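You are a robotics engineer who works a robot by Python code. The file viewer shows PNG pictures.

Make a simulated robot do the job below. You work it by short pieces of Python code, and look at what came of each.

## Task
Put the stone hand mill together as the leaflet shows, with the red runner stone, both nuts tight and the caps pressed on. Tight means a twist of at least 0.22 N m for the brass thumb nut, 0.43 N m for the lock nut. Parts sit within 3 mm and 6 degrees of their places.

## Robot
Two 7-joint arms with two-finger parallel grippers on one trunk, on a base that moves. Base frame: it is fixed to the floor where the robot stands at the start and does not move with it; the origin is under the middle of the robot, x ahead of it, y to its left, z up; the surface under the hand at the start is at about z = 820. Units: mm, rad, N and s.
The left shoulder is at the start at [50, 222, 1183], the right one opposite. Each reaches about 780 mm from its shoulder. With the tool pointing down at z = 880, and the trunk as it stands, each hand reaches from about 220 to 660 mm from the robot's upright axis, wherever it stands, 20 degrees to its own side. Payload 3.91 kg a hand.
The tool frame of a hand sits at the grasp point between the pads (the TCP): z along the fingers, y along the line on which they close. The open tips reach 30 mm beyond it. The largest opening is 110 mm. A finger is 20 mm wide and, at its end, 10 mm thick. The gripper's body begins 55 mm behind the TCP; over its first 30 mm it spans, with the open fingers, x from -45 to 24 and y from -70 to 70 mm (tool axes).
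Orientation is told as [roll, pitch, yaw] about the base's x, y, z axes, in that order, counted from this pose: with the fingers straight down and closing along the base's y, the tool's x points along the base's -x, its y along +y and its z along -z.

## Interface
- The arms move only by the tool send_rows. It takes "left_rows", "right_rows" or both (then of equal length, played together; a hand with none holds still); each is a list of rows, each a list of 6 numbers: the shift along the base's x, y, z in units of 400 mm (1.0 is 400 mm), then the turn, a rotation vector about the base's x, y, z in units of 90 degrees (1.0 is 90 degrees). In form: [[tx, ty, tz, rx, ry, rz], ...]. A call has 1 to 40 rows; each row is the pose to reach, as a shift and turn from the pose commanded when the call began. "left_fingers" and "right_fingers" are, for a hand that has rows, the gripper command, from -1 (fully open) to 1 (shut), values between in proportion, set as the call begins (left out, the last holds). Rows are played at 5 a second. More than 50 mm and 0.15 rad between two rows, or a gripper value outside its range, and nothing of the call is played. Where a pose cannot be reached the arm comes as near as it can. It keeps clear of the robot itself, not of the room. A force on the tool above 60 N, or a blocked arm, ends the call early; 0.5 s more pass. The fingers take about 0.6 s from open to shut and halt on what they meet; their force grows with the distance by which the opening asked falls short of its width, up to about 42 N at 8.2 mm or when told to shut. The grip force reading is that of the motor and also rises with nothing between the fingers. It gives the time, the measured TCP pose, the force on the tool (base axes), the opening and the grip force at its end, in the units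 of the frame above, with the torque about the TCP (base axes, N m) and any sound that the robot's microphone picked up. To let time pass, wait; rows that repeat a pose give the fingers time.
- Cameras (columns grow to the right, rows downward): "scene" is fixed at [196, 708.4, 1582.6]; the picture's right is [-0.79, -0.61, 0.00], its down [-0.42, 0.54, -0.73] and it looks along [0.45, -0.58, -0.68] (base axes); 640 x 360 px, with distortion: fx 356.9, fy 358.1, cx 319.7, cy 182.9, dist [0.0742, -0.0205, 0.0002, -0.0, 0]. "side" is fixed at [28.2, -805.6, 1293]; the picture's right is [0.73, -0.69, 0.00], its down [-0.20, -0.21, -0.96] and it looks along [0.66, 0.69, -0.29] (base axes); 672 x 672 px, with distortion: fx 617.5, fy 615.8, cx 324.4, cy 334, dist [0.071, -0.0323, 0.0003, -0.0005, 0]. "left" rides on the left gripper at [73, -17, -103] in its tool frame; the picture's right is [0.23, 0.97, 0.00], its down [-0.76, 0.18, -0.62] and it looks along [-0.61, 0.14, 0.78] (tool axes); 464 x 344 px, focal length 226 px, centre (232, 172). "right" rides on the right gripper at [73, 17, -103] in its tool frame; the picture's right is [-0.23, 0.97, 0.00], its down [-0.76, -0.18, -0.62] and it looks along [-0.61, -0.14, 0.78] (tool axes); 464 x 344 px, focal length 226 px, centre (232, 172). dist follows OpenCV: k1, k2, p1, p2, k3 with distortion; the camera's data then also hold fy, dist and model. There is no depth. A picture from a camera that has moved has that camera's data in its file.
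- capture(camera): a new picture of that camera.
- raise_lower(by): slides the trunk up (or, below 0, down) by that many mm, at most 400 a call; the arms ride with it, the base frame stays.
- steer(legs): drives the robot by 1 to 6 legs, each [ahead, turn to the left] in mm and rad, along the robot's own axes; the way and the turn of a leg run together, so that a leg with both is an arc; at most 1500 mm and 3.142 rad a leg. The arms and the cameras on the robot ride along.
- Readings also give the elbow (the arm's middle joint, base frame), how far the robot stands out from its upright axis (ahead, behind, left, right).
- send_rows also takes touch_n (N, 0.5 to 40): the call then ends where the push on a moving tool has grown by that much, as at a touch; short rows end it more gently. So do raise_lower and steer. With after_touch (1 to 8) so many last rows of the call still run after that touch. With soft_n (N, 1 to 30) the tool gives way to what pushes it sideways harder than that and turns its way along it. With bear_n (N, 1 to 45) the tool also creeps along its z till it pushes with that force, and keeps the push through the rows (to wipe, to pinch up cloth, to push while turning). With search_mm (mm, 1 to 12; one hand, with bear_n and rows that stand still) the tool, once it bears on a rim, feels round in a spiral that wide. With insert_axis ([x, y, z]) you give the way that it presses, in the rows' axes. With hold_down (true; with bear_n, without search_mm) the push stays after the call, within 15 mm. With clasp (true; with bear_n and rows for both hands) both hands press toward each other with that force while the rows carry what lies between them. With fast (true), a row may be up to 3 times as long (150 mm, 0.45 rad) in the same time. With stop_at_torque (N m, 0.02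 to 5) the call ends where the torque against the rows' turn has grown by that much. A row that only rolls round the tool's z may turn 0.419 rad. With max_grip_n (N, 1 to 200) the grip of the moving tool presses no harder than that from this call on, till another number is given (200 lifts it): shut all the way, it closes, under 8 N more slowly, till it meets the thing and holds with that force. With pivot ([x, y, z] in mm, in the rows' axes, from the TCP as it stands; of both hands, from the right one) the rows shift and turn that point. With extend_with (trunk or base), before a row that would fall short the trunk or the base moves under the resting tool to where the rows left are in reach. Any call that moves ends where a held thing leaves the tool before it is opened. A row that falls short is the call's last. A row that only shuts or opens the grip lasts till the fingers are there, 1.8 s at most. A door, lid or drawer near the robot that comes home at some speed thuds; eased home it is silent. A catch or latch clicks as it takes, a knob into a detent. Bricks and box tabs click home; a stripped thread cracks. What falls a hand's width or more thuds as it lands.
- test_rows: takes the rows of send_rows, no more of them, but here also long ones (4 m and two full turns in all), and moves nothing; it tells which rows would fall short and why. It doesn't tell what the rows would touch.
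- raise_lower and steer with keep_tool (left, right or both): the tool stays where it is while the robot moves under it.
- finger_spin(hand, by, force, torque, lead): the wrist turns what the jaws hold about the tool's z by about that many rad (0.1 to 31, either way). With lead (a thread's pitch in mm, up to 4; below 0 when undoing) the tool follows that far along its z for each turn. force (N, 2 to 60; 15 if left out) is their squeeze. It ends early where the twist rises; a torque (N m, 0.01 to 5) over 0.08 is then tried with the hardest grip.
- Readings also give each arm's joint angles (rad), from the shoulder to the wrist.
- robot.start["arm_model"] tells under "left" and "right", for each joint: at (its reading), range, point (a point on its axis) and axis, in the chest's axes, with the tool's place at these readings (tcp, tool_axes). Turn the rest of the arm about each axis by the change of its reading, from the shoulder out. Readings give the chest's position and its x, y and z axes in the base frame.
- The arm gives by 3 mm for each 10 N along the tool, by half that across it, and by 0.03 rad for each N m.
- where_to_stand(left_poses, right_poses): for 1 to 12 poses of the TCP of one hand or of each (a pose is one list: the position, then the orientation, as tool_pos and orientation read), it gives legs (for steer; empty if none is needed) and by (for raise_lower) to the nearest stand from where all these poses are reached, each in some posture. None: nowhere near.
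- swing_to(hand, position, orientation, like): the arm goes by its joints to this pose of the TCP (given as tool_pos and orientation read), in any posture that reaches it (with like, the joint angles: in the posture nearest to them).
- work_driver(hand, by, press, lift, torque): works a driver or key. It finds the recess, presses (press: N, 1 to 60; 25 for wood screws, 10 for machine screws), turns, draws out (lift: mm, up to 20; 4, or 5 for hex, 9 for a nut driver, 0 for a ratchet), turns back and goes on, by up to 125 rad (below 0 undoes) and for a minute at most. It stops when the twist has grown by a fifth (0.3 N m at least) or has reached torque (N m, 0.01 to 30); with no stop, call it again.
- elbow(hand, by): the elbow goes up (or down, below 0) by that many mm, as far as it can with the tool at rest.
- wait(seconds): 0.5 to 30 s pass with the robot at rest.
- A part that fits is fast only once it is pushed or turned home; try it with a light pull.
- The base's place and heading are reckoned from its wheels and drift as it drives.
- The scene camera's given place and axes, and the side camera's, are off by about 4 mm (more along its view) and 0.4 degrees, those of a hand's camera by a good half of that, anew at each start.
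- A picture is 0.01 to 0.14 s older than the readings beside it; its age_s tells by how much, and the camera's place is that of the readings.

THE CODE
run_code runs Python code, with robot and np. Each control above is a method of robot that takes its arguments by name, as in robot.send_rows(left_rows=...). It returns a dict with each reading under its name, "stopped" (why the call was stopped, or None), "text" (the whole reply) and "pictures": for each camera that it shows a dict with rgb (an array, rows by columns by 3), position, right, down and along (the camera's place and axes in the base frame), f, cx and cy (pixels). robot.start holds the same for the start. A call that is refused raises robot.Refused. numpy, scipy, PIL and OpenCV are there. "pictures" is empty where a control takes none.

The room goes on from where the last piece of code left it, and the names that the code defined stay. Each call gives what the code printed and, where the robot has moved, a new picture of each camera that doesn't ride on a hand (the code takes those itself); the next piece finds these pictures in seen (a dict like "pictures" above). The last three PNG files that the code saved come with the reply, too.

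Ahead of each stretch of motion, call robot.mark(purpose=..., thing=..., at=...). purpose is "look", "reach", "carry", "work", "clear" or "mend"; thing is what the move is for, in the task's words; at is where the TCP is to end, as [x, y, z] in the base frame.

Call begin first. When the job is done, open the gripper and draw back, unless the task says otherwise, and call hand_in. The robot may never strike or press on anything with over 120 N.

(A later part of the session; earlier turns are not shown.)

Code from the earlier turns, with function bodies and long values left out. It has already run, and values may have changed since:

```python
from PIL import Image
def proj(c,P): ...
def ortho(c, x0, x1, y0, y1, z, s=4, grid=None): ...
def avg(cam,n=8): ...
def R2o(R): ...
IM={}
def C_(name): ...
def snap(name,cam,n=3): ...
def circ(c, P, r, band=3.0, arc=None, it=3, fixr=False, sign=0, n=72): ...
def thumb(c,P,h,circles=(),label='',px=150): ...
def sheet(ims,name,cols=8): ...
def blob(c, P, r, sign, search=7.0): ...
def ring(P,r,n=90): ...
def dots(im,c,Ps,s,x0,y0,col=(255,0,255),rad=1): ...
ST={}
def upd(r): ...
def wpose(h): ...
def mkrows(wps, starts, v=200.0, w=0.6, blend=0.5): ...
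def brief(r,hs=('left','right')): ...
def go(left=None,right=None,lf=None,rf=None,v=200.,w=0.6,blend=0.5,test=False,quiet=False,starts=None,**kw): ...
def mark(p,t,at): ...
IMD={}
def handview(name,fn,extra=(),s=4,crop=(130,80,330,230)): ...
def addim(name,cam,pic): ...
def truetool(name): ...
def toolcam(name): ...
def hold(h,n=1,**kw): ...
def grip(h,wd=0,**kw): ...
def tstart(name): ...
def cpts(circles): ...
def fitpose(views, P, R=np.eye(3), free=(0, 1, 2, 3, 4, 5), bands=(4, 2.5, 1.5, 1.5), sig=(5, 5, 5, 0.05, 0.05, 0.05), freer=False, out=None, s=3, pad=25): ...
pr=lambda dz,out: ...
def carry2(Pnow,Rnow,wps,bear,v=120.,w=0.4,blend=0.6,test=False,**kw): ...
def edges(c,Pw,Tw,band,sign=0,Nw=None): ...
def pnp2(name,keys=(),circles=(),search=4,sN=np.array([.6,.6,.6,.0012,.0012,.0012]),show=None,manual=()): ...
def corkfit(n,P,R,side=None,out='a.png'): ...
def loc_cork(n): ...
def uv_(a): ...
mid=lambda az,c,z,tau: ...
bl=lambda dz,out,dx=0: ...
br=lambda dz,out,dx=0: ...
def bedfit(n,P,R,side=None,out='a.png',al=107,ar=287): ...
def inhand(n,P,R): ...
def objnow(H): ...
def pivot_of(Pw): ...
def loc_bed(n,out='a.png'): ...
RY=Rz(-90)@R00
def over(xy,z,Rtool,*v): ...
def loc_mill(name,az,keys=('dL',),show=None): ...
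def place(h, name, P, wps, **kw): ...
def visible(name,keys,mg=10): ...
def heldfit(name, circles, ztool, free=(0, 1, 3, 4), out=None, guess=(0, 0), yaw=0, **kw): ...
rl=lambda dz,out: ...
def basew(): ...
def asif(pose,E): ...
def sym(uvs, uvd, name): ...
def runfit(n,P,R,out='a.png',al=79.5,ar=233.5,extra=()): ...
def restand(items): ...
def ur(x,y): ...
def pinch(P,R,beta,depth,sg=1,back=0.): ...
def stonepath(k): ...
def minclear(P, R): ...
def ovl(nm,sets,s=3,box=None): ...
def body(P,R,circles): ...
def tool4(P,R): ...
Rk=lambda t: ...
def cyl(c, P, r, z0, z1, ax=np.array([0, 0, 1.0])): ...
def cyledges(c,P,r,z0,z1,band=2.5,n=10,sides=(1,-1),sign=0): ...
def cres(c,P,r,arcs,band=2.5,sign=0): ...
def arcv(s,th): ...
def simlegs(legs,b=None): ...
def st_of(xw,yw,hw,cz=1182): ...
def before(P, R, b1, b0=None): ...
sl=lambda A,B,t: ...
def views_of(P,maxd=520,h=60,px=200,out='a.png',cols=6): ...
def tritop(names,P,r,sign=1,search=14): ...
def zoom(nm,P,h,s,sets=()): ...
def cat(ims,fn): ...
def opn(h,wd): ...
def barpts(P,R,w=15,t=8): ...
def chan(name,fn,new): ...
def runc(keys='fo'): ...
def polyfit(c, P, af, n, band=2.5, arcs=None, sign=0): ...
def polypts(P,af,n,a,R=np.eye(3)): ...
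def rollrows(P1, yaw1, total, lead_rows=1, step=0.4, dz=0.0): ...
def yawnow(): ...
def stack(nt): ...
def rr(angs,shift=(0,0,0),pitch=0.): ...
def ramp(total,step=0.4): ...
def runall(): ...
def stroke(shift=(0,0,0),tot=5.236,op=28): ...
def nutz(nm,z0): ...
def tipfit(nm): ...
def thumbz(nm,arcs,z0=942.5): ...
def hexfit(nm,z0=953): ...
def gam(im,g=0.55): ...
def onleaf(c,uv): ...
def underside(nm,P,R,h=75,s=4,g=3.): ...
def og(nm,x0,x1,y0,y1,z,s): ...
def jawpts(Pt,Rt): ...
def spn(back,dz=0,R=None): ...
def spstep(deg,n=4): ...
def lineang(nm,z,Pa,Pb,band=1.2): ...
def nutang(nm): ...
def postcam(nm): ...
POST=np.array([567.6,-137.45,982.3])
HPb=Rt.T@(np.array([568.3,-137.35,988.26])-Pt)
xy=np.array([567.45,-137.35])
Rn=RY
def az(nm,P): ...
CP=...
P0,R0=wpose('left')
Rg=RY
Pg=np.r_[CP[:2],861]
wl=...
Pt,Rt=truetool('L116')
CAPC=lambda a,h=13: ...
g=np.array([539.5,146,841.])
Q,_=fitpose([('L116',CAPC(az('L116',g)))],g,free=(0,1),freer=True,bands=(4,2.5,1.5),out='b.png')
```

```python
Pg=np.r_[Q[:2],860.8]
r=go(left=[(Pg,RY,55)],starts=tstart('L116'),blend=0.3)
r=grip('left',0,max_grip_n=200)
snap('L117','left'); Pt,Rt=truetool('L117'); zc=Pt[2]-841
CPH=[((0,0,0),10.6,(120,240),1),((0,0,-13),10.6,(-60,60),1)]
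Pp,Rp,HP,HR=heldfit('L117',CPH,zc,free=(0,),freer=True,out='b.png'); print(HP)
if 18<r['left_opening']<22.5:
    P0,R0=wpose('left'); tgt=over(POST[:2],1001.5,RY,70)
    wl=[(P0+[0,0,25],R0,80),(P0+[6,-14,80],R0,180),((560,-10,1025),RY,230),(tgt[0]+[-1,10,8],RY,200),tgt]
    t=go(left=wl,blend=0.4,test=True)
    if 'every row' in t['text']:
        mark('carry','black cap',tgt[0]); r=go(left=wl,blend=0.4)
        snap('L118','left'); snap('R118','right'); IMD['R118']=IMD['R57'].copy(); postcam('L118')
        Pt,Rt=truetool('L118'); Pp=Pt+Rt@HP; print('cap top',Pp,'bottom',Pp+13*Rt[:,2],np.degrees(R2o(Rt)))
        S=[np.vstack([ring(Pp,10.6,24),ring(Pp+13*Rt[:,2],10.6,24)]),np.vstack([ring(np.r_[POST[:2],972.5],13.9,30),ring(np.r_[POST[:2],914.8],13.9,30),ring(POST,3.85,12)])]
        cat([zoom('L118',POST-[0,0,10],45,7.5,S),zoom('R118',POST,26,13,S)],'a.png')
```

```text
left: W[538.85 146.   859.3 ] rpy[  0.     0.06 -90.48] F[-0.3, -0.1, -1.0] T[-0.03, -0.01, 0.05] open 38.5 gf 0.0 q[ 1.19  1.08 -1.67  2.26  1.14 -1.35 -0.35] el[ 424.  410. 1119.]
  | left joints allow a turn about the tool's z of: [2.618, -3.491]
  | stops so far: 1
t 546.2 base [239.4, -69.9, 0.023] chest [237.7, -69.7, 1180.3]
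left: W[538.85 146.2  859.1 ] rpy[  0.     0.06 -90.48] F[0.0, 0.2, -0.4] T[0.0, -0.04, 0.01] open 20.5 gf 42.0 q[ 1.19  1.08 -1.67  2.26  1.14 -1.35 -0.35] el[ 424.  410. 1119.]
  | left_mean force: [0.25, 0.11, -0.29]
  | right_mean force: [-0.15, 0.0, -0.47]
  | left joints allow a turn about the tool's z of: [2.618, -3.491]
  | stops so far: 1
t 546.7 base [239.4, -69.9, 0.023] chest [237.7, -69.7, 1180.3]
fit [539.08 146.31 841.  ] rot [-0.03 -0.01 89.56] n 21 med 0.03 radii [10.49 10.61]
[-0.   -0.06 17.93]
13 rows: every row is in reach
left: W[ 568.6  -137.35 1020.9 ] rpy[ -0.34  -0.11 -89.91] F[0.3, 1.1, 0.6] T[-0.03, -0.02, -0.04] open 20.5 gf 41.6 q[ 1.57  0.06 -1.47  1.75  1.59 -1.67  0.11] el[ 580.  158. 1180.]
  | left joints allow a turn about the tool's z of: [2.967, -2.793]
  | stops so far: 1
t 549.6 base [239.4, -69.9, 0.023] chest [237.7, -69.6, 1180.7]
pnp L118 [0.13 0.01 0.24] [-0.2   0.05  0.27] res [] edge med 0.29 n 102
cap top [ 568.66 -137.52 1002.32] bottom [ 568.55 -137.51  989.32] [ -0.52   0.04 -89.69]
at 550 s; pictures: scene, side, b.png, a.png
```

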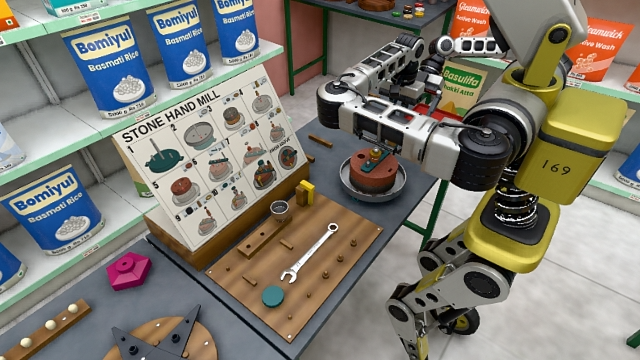

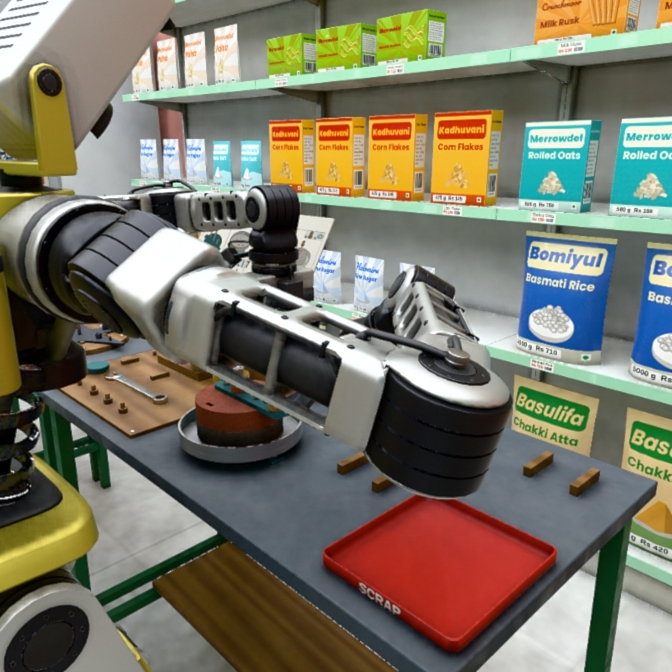

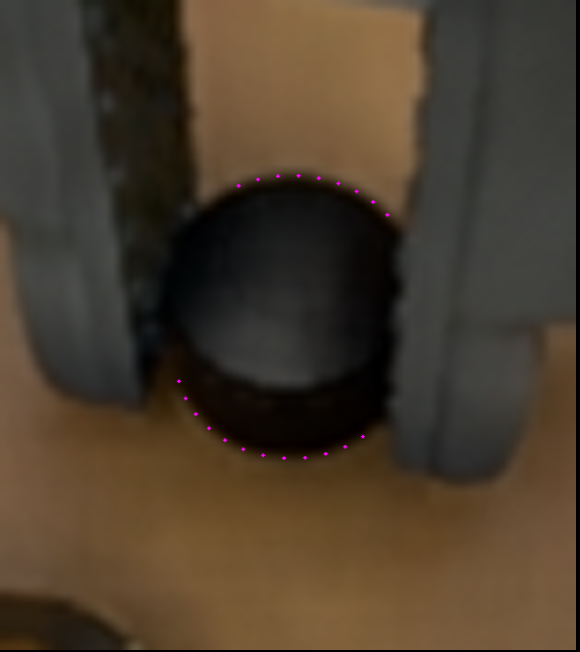

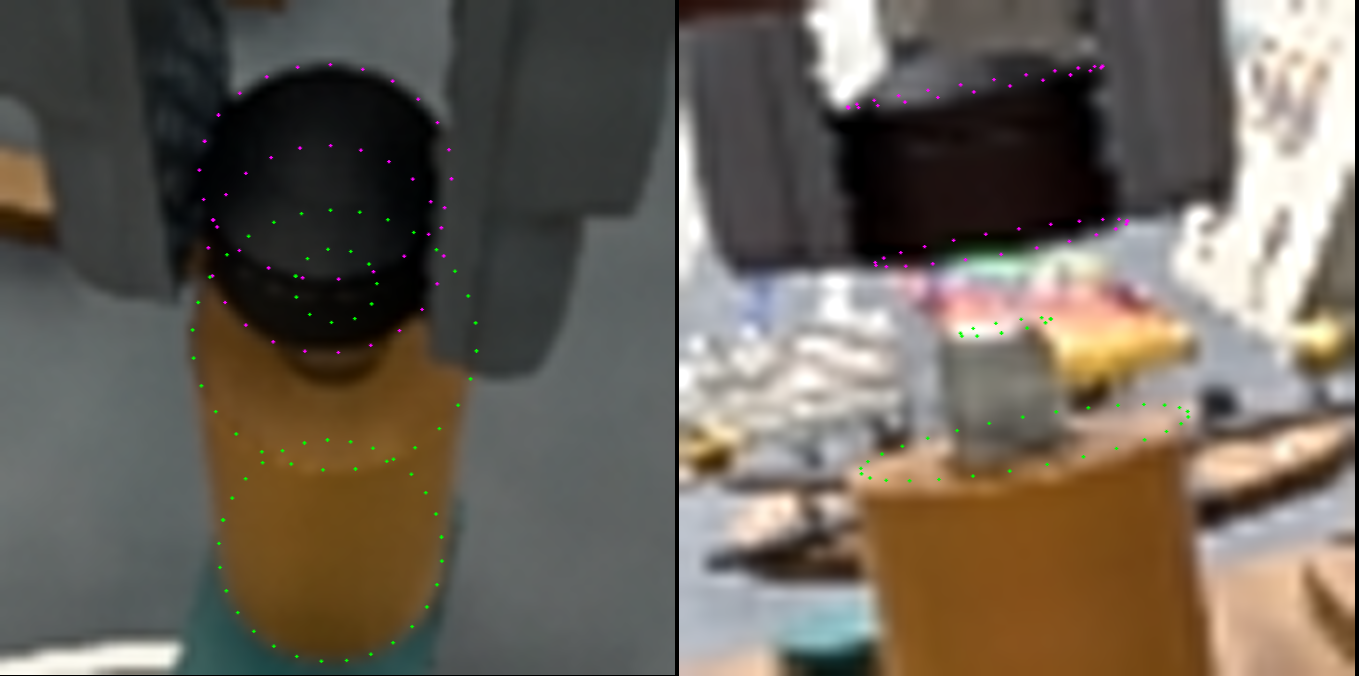

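```python
HPc=HP+[0,0,13]; HP=HPc; xy=np.array([567.55,-137.45])
mark('carry','black cap',over(xy,976,RY)[0])
r=go(left=[over(xy,986,RY,7),over(xy,971,RY,7)],starts=tstart('L118'),touch_n=5,blend=0.2)
snap('L119','left'); snap('R119','right'); IMD['R119']=IMD['R57'].copy(); postcam('L119')
Pt,Rt=truetool('L119'); B=Pt+Rt@HPc; print('bottom',B,np.degrees(R2o(Rt)))
S=[np.vstack([ring(B+[0,0,13],10.6,24),ring(B,10.6,24)]),np.vstack([ring(np.r_[POST[:2],972.5],13.9,30)])]
cat([zoom('L119',POST-[0,0,10],45,7.5,S),zoom('R119',POST,26,13)],'a.png')
```

```text
left: W[ 566.49 -137.72 1003.5 ] rpy[  0.17   0.17 -89.85] F[-0.1, 0.3, 5.2] T[0.02, 0.0, 0.0] open 20.5 gf 42.6 q[ 1.54  0.06 -1.5   1.76  1.55 -1.65  0.12] el[ 579.  160. 1172.]
  | left joints allow a turn about the tool's z of: [2.967, -2.967]
  | stops so far: 1
t 552.8 base [239.4, -69.9, 0.023] chest [237.5, -69.6, 1180.8]
pnp L119 [ 1.    0.25 -0.16] [-0.16  0.03  0.31] res [] edge med 0.36 n 104
bottom [ 567.6  -137.44  972.61] [ -0.     0.25 -89.6 ]
at 553 s; pictures: scene, side, a.png
```

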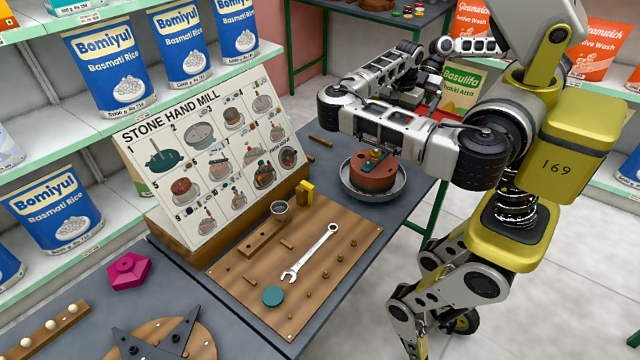

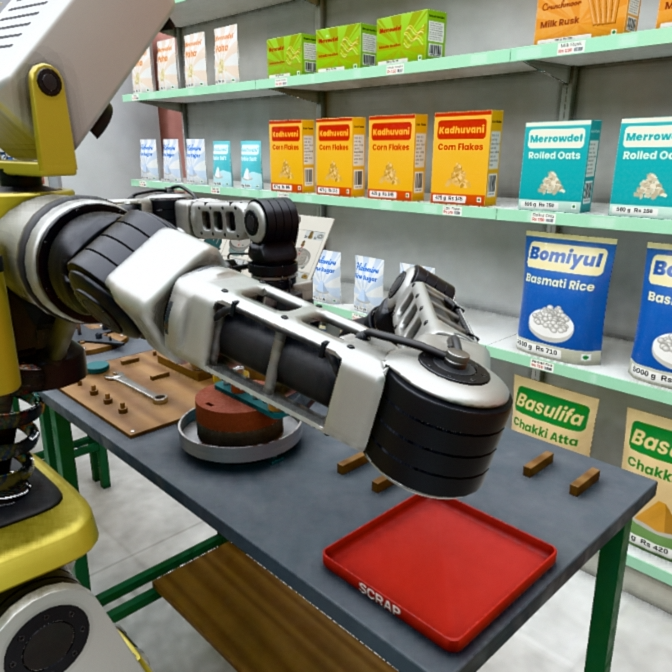

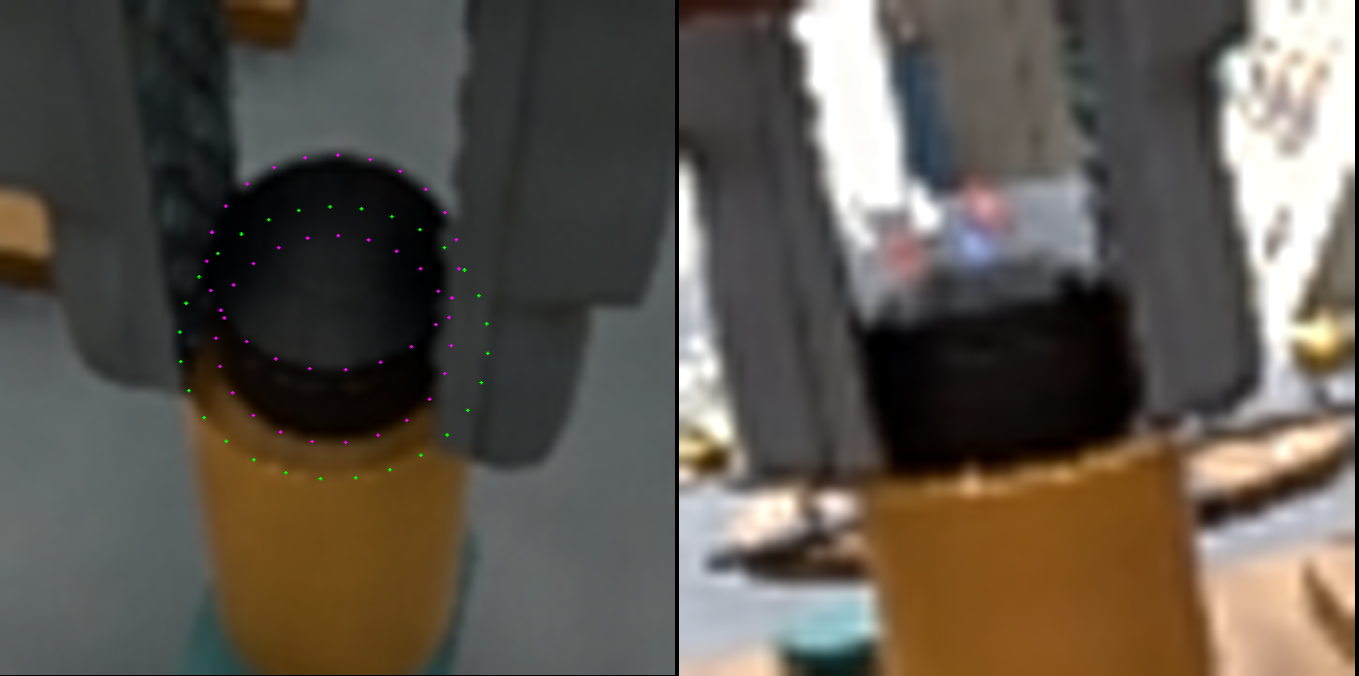

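```python
import inspect
for h in('left','right'):
    P,R=wpose(h); print(h,P.round(2),np.degrees(R2o(R)).round(2),ST[h+'_ft_force'],ST[h+'_opening'])
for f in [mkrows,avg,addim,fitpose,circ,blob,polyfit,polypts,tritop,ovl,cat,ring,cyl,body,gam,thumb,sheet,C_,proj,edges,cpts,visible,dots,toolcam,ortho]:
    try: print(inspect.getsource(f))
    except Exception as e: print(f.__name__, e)
snap('R120','right'); IMD['R120']=IMD['R57'].copy()
im=zoom('R120',POST,40,8)
Image.fromarray(im).save('a.png')
print(list(IM.keys()))
```

```text
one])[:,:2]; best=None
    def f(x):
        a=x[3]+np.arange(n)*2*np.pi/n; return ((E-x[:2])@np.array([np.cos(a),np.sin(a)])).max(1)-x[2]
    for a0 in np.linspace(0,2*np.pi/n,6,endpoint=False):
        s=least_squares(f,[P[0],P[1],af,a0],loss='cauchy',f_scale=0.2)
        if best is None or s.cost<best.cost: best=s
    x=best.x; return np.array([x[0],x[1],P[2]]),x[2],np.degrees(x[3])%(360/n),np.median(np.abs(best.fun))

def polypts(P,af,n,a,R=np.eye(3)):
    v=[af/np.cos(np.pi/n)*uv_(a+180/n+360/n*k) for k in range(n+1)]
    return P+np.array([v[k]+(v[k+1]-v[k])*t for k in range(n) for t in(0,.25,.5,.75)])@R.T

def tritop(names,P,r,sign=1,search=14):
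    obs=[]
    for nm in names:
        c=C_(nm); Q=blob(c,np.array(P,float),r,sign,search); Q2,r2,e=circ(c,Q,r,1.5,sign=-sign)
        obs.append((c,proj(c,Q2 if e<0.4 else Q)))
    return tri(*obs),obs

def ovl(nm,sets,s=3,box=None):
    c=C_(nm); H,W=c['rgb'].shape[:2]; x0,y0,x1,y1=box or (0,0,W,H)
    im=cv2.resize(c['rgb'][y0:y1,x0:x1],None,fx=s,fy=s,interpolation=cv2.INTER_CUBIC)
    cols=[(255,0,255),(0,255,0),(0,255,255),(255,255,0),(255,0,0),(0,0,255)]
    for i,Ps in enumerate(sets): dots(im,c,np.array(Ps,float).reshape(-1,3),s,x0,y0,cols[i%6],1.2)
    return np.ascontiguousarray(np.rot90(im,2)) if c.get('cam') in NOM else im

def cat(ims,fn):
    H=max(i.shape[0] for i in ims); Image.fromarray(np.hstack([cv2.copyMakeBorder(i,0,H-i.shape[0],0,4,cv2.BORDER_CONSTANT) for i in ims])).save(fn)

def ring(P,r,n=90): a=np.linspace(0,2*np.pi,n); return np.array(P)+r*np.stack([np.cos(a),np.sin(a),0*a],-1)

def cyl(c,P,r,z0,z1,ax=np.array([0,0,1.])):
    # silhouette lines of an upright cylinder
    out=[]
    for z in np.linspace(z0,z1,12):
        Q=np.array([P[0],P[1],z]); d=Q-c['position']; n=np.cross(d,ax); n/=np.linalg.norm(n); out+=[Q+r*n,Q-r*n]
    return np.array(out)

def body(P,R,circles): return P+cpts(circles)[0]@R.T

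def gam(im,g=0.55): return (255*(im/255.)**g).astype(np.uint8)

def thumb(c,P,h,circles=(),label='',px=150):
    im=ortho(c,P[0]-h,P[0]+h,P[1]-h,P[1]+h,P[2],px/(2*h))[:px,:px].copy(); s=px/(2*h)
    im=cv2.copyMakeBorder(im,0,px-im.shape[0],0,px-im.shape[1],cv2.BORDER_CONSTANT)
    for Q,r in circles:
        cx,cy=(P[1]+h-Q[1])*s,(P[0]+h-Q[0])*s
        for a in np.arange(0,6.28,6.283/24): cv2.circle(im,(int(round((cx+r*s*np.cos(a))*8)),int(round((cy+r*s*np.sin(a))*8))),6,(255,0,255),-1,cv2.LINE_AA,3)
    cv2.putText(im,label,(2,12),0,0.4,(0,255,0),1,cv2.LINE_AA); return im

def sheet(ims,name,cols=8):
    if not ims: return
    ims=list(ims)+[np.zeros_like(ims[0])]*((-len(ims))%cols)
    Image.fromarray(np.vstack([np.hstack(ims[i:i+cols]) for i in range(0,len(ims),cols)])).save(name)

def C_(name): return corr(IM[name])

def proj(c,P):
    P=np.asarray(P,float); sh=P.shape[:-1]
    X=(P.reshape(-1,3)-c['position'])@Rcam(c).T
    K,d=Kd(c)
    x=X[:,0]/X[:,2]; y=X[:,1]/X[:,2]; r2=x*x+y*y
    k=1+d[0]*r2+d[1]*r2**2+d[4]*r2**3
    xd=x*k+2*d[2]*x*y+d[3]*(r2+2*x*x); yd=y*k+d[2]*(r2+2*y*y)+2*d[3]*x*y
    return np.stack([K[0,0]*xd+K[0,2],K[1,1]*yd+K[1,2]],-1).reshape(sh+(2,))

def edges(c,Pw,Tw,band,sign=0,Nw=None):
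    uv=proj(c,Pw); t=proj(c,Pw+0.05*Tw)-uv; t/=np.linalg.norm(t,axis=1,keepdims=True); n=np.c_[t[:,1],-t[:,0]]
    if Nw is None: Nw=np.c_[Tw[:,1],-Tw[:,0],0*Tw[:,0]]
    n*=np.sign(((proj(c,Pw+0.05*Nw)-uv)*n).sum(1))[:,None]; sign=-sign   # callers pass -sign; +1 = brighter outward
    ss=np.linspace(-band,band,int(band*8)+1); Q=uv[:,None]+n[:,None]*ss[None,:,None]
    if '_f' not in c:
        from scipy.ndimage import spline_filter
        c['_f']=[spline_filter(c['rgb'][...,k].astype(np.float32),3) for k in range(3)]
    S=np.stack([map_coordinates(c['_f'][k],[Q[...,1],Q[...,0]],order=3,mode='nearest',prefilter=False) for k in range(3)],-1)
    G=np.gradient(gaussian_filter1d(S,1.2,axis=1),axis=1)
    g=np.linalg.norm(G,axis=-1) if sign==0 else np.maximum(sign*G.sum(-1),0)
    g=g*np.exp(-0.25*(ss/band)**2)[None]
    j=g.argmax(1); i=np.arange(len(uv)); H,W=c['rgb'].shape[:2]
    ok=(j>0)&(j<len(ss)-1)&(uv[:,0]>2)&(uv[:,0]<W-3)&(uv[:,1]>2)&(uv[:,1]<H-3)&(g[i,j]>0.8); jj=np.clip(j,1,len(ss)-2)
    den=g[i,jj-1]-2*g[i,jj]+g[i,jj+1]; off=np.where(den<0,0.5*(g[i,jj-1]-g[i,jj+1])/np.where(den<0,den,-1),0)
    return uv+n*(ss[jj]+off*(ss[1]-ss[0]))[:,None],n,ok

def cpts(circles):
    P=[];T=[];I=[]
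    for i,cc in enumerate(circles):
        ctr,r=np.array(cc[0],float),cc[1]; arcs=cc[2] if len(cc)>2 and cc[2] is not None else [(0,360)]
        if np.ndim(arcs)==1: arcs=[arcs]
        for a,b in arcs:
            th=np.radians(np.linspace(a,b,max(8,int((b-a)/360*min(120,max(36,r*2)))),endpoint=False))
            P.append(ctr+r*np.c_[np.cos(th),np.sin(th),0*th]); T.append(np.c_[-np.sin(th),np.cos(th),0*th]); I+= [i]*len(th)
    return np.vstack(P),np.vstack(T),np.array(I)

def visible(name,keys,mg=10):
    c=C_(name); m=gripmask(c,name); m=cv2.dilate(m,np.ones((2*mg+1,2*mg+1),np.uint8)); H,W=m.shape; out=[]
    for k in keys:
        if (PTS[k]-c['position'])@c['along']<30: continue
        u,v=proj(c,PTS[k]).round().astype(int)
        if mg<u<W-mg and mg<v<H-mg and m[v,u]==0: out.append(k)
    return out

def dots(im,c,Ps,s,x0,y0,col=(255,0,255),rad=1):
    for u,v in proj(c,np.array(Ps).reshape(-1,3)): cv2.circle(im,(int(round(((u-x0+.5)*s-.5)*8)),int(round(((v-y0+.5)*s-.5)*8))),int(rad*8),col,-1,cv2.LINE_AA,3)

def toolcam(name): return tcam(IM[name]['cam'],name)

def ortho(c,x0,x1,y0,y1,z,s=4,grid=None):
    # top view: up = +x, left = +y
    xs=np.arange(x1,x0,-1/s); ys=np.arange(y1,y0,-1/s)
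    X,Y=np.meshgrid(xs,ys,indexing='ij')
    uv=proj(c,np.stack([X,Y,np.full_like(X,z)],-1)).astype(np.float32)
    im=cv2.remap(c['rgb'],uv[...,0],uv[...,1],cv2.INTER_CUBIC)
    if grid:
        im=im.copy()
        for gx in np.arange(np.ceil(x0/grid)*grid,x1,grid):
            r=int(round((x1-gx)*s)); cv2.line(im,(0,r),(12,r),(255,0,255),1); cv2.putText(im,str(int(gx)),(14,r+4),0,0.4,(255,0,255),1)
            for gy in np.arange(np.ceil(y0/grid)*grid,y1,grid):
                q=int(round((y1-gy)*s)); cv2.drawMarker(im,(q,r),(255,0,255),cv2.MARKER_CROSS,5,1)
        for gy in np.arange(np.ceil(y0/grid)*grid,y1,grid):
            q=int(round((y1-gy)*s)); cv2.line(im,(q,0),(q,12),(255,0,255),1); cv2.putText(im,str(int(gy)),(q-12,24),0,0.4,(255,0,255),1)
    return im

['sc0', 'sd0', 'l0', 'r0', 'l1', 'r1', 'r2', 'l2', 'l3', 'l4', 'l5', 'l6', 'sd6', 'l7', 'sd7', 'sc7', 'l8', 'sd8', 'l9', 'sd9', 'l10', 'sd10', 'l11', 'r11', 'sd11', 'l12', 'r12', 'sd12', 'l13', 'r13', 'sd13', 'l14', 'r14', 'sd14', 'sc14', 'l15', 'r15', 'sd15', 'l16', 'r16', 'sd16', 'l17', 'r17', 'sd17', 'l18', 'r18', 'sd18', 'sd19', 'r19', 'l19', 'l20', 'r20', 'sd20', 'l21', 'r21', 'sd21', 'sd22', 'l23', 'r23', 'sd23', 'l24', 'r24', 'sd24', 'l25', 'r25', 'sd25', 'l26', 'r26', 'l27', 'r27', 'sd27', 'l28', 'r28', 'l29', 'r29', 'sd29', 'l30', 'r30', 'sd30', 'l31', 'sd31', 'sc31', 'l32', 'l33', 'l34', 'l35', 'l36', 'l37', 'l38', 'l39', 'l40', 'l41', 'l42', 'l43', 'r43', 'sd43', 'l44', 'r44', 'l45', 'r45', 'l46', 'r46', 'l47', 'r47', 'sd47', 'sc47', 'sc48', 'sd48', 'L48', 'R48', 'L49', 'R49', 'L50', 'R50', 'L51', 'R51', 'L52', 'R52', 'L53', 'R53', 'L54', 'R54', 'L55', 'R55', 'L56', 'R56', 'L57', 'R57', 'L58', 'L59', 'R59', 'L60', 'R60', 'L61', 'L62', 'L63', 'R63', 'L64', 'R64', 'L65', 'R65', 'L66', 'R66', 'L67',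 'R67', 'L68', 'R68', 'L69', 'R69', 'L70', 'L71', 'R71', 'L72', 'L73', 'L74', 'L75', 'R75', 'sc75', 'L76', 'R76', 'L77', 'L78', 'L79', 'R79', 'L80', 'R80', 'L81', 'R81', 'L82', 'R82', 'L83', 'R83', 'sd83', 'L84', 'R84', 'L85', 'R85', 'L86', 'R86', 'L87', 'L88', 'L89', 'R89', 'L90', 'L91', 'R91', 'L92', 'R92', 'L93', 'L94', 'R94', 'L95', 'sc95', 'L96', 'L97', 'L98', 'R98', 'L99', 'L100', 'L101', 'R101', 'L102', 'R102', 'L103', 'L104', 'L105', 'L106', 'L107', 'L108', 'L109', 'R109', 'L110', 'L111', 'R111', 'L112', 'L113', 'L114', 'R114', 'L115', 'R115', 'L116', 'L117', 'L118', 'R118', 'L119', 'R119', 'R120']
at 553 s; pictures: a.png
```

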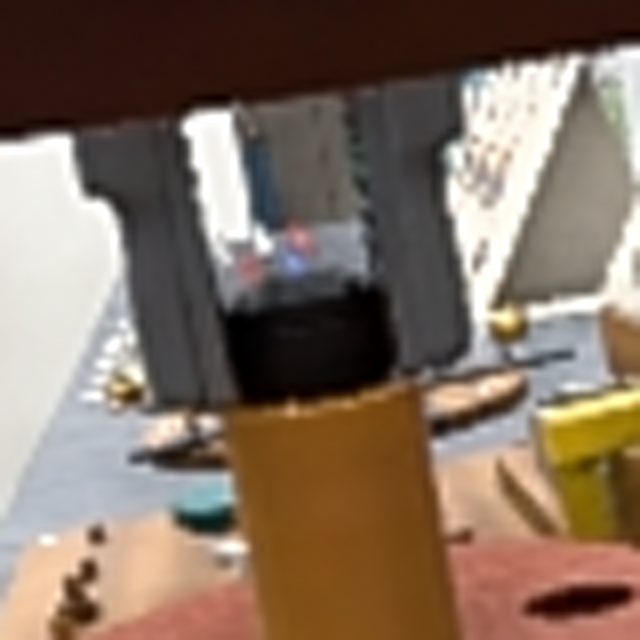

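```python
P,R=wpose('left'); print(P,ST['left_ft_force'])
mark('work','black cap',P+[0,0,-1])
r=hold('left',6,bear_n=20)
print(r['text'])
snap('R121','right'); IMD['R121']=IMD['R57'].copy()
cat([zoom('R120',POST,40,7),zoom('R121',POST,40,7)],'a.png')
```

```text
[ 566.49 -137.72 1003.5 ] [-0.1, 0.3, 5.2]
left: W[ 566.25 -139.71 1004.  ] rpy[  0.46  -0.23 -89.91] F[1.5, 0.0, 18.7] T[0.04, 0.06, -0.01] open 20.5 gf 42.0 q[ 1.54  0.06 -1.5   1.76  1.54 -1.64  0.12] el[ 580.  160. 1174.]
  | left_mean force: [0.56, 0.58, 17.4]
  | right_mean force: [0.09, -0.11, -0.01]
  | left joints allow a turn about the tool's z of: [2.967, -2.967]
  | heard: snap
  | stops so far: 1
t 554.2 base [239.4, -69.9, 0.023] chest [236.4, -68.8, 1180.3]
t: 554.2
left_tool_pos: [570.7, -130.0, 1004.0]
left_orientation: [0.008, -0.004, -1.552]
left_ft_force: [1.5, 0.0, 18.7]
left_mean force: [0.56, 0.58, 17.4]
left_ft_torque: [0.04, 0.06, -0.01]
left_opening: 20.5
left_gripper_force: 42.0
left_joint angles: [1.536, 0.059, -1.499, 1.763, 1.541, -1.644, 0.124]
left_elbow: [580.1, 160.4, 1173.6]
right_tool_pos: [583.3, -254.3, 985.6]
right_orientation: [0.0, -0.729, 1.562]
right_ft_force: [0.7, 0.4, -0.7]
right_mean force: [0.09, -0.11, -0.01]
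right_ft_torque: [0.06, -0.01, 0.0]
right_opening: 110.0
right_gripper_force: 0.0
right_joint angles: [0.59, 1.288, -0.682, 2.169, 1.881, -1.136, -0.881]
right_elbow: [363.9, -570.0, 1111.2]
left joints allow a turn about the tool's z of: [2.967, -2.967]
trunk travel left (down, up): [-420.0, 62.0]
robot x, y, heading: [239.4, -69.9, 0.023]
stands out: [412.0, 293.0, 293.0, 574.0]
chest position: [236.4, -68.8, 1180.3]
chest axes: [[0.9997, 0.0243, 0.0009], [-0.0243, 0.9997, -0.0002], [-0.0009, 0.0002, 1.0]]
heard: snap
stops so far: 1
at 554 s; pictures: scene, side, a.png
```

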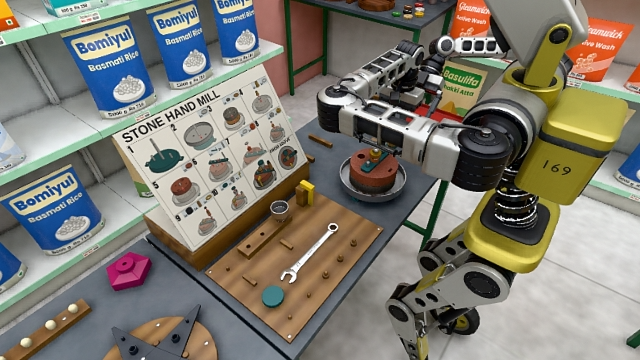

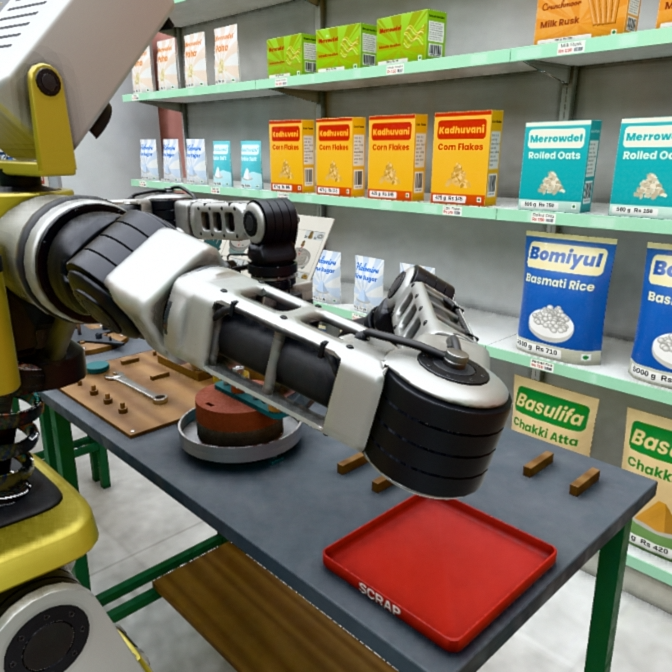

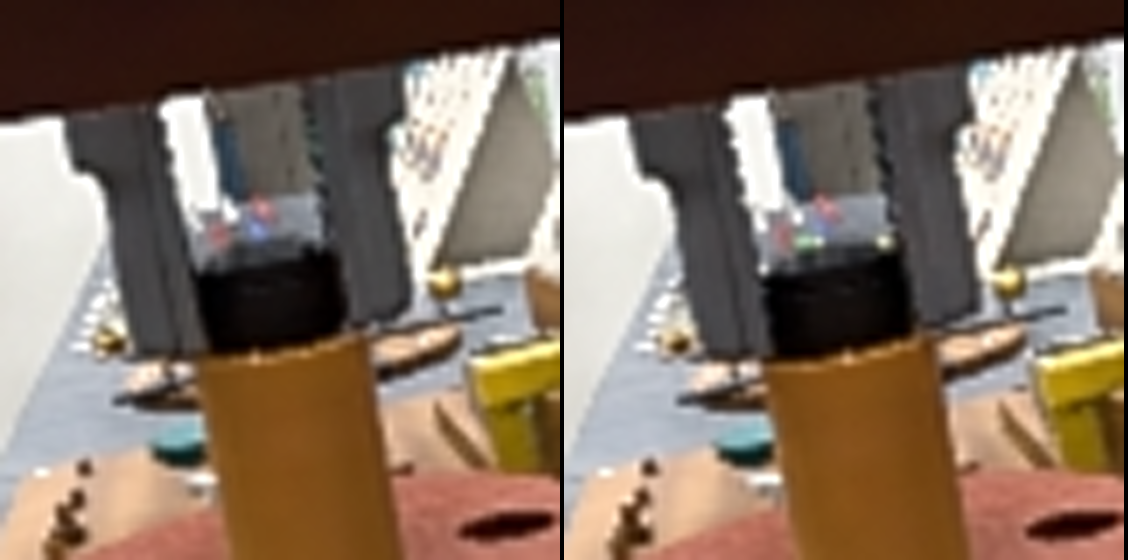

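```python
r=upd(robot.wait(0.5)); brief(r,['left'])
```

```text
Traceback (most recent call last):
  File "code183", line 1, in <module>
    r=upd(robot.wait(0.5)); brief(r,['left'])
          ~~~~~~~~~~^^^^^
TypeError: Robot.__getattr__.<locals>.call() takes 0 positional arguments but 1 was given
at 554 s; pictures: none, as the robot has not moved
```

```python
r=upd(robot.wait(seconds=0.5)); brief(r,['left'])
```

```text
left: W[ 566.25 -139.71 1004.  ] rpy[  0.46  -0.23 -89.91] F[1.0, 0.5, 18.0] T[0.06, 0.03, -0.01] open 20.5 gf 41.6 q[ 1.54  0.06 -1.5   1.76  1.54 -1.64  0.12] el[ 580.  160. 1174.]
  | left_mean force: [0.66, 0.12, 18.47]
  | right_mean force: [-0.07, 0.08, 0.16]
  | stops so far: 1
t 554.7 base [239.4, -69.9, 0.023] chest [236.4, -68.8, 1180.3]
at 555 s; pictures: scene, side
```

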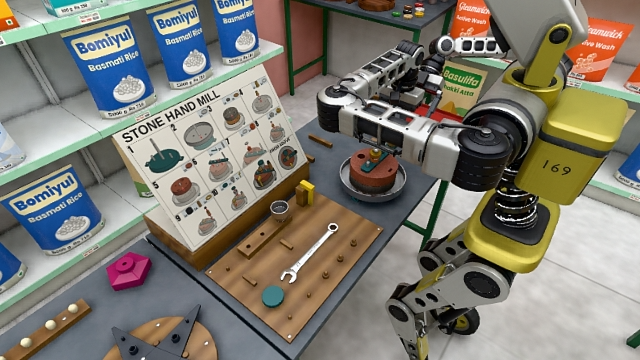

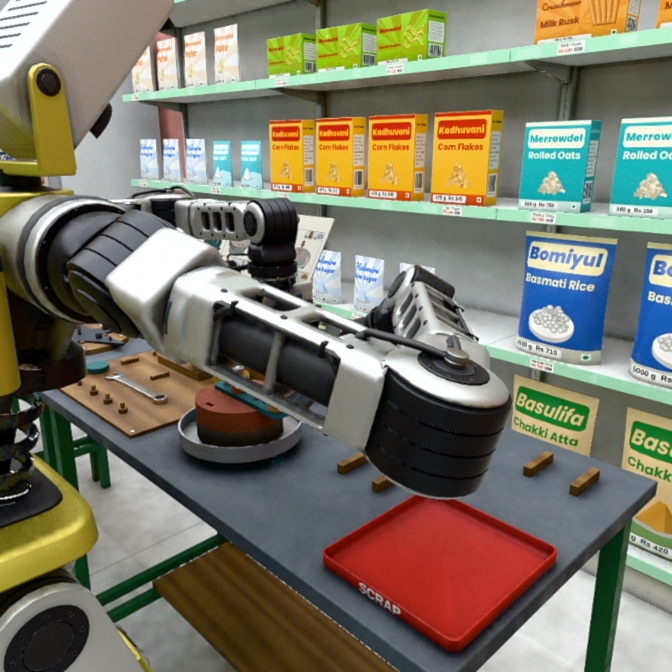

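```python
mark('work','black cap',[566.3,-138,1005])
r=upd(robot.send_rows(left_rows=[[0,0,3/400,0,0,0],[0,0,5.5/400,0,0,0],[0,0,6.5/400,0,0,0]])); brief(r,['left'])
snap('R122','right'); IMD['R122']=IMD['R57'].copy()
cat([zoom('R120',POST,40,6),zoom('R121',POST,40,6),zoom('R122',POST,40,6)],'a.png')
```

```text
left: W[ 566.36 -139.61 1004.5 ] rpy[  0.4   -0.17 -89.79] F[1.8, -1.0, 5.3] T[-0.07, 0.05, 0.02] open 20.5 gf 42.0 q[ 1.54  0.06 -1.5   1.76  1.54 -1.65  0.13] el[ 580.  160. 1174.]
  | left joints allow a turn about the tool's z of: [2.967, -2.967]
  | stops so far: 1
t 555.4 base [239.4, -69.9, 0.023] chest [237.8, -68.9, 1181.6]
at 555 s; pictures: scene, side, a.png
```

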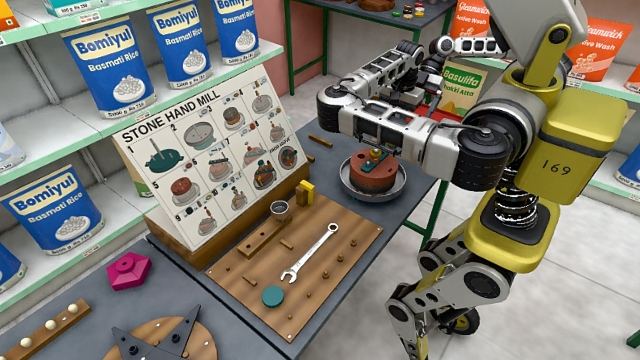

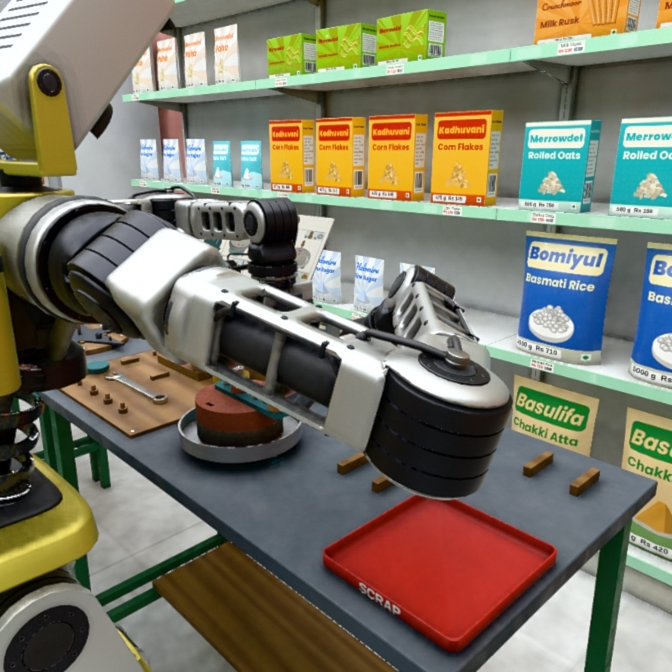

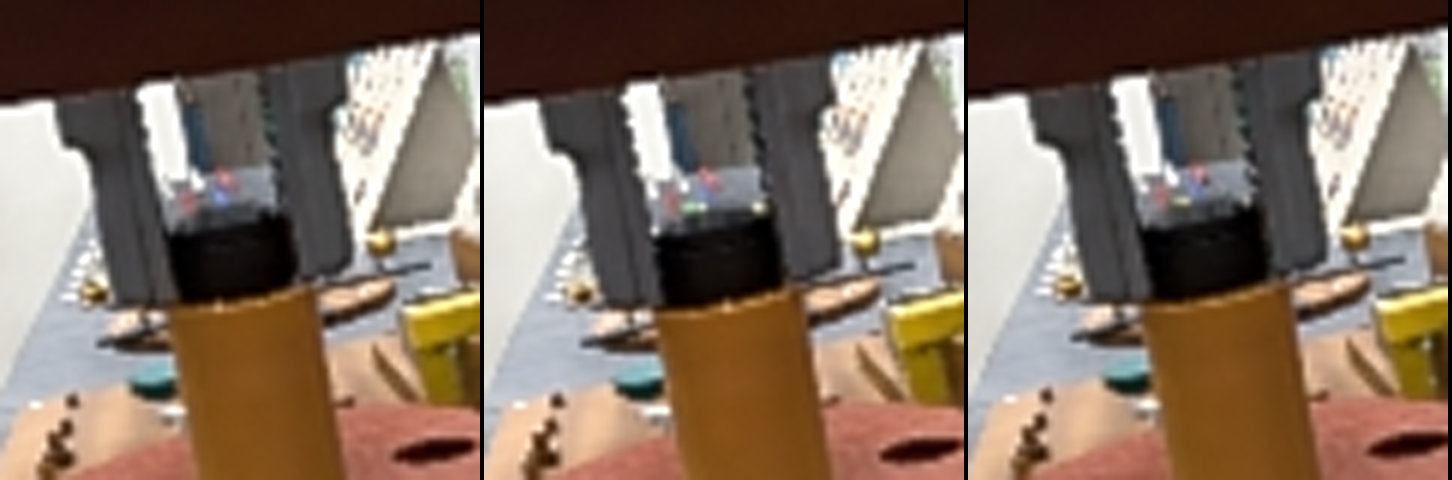

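```python
r=upd(robot.send_rows(left_rows=[[0,0,2.5/400,0,0,0],[0,0,4.5/400,0,0,0]])); brief(r,['left'])
snap('R123','right'); IMD['R123']=IMD['R57'].copy()
cat([zoom('R121',POST,40,6),zoom('R122',POST,40,6),zoom('R123',POST,40,6)],'a.png')
```

```text
left: W[ 566.97 -138.62 1004.4 ] rpy[  0.4   -0.06 -89.85] F[0.2, 0.2, -1.9] T[-0.09, -0.03, 0.02] open 20.5 gf 41.6 q[ 1.54  0.06 -1.49  1.76  1.55 -1.65  0.12] el[ 580.  160. 1174.]
  | left joints allow a turn about the tool's z of: [2.967, -2.793]
  | stops so far: 1
t 556.0 base [239.4, -69.9, 0.023] chest [238.0, -68.8, 1181.7]
at 556 s; pictures: scene, side, a.png
```

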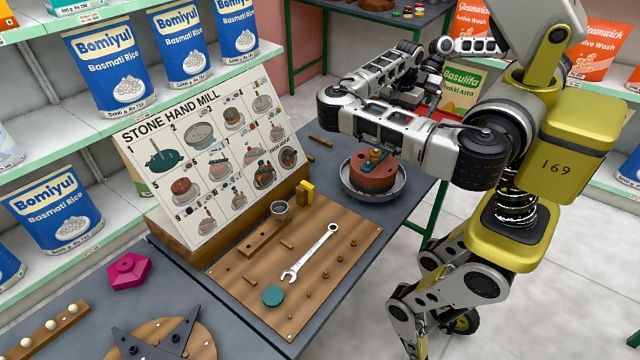

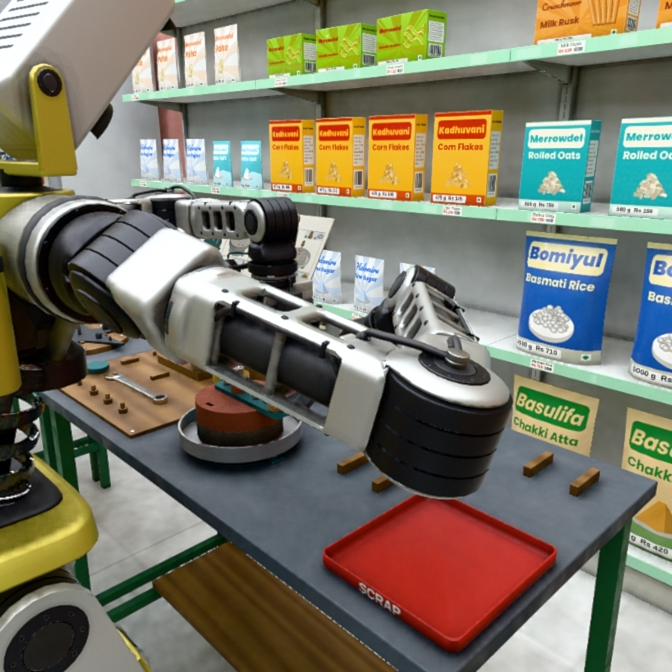

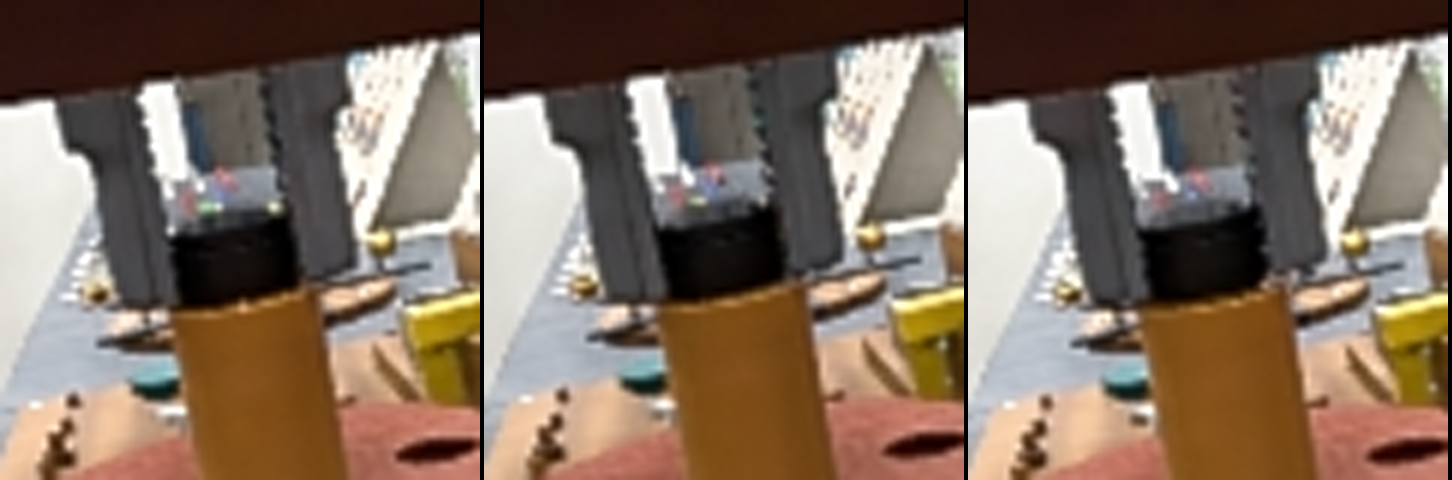

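```python
L=views_of((670,160,870),maxd=450,h=45,px=260,out='a.png',cols=6)
```

```text
l7 [ 497.   45. 1104.] 313 True
l8 [ 495.   44. 1100.] 311 True
l40 [581. 266. 971.] 171 False
r47 [ 457. -142. 1071.] 421 True
R48 [ 457. -142. 1071.] 421 False
L81 [ 621.  -95. 1074.] 331 False
L82 [ 620.  -97. 1070.] 330 True
L83 [ 620.  -95. 1071.] 328 False
L84 [ 497.  -66. 1070.] 348 True
L86 [576. 217. 982.] 157 False
L87 [576. 216. 964.] 144 False
L90 [ 625.  -93. 1084.] 334 False
L91 [ 624.  -93. 1082.] 333 False
L92 [ 624.  -93. 1079.] 331 False
L116 [521. 222. 989.] 201 False
at 556 s; pictures: a.png
```

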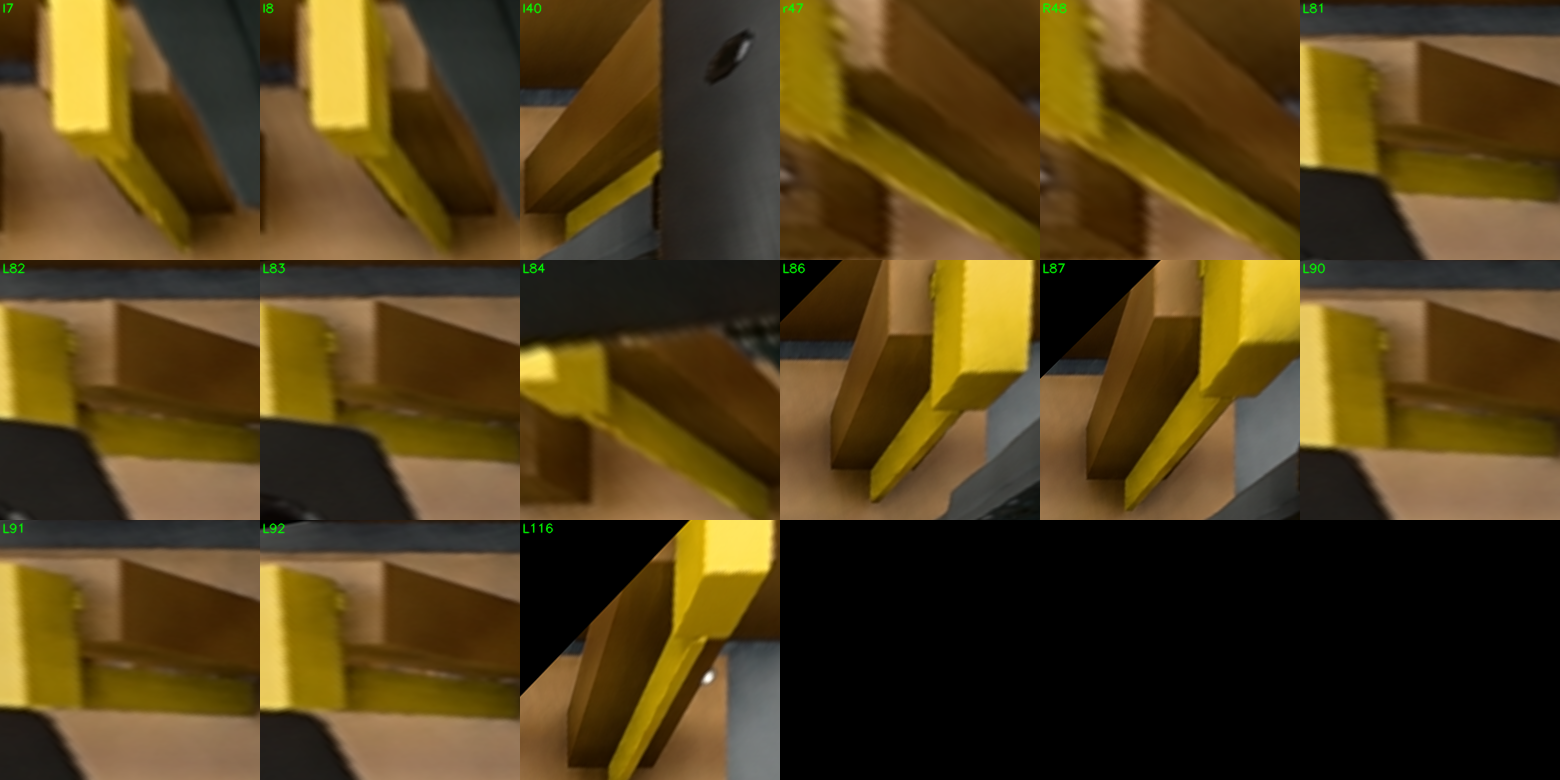

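```python
S0=np.array([675,155,885.])
ims=[zoom(n,S0,h,s) for n,h,s in(('L86',100,3),('L116',75,4),('L90',50,6))]
cat(ims,'a.png')
ims=[zoom(n,S0,h,s) for n,h,s in(('l7',50,6),('r47',37,8),('R123',37,8))]
cat(ims,'b.png')
for n in('L86','L116','L90','l7','r47','R123'): print(n,proj(C_(n),S0),C_(n)['position'])
```

```text
L86 [381.61 178.27] [575.89 216.67 982.11]
L116 [442.   194.26] [520.76 222.47 988.97]
L90 [ 41.6  163.75] [ 624.53  -92.84 1083.99]
l7 [285.21 186.4 ] [ 496.67   44.97 1104.3 ]
r47 [260.87 168.35] [ 456.66 -141.92 1070.89]
R123 [220.68 161.78] [ 557.3  -383.13 1011.62]
at 556 s; pictures: a.png, b.png
```

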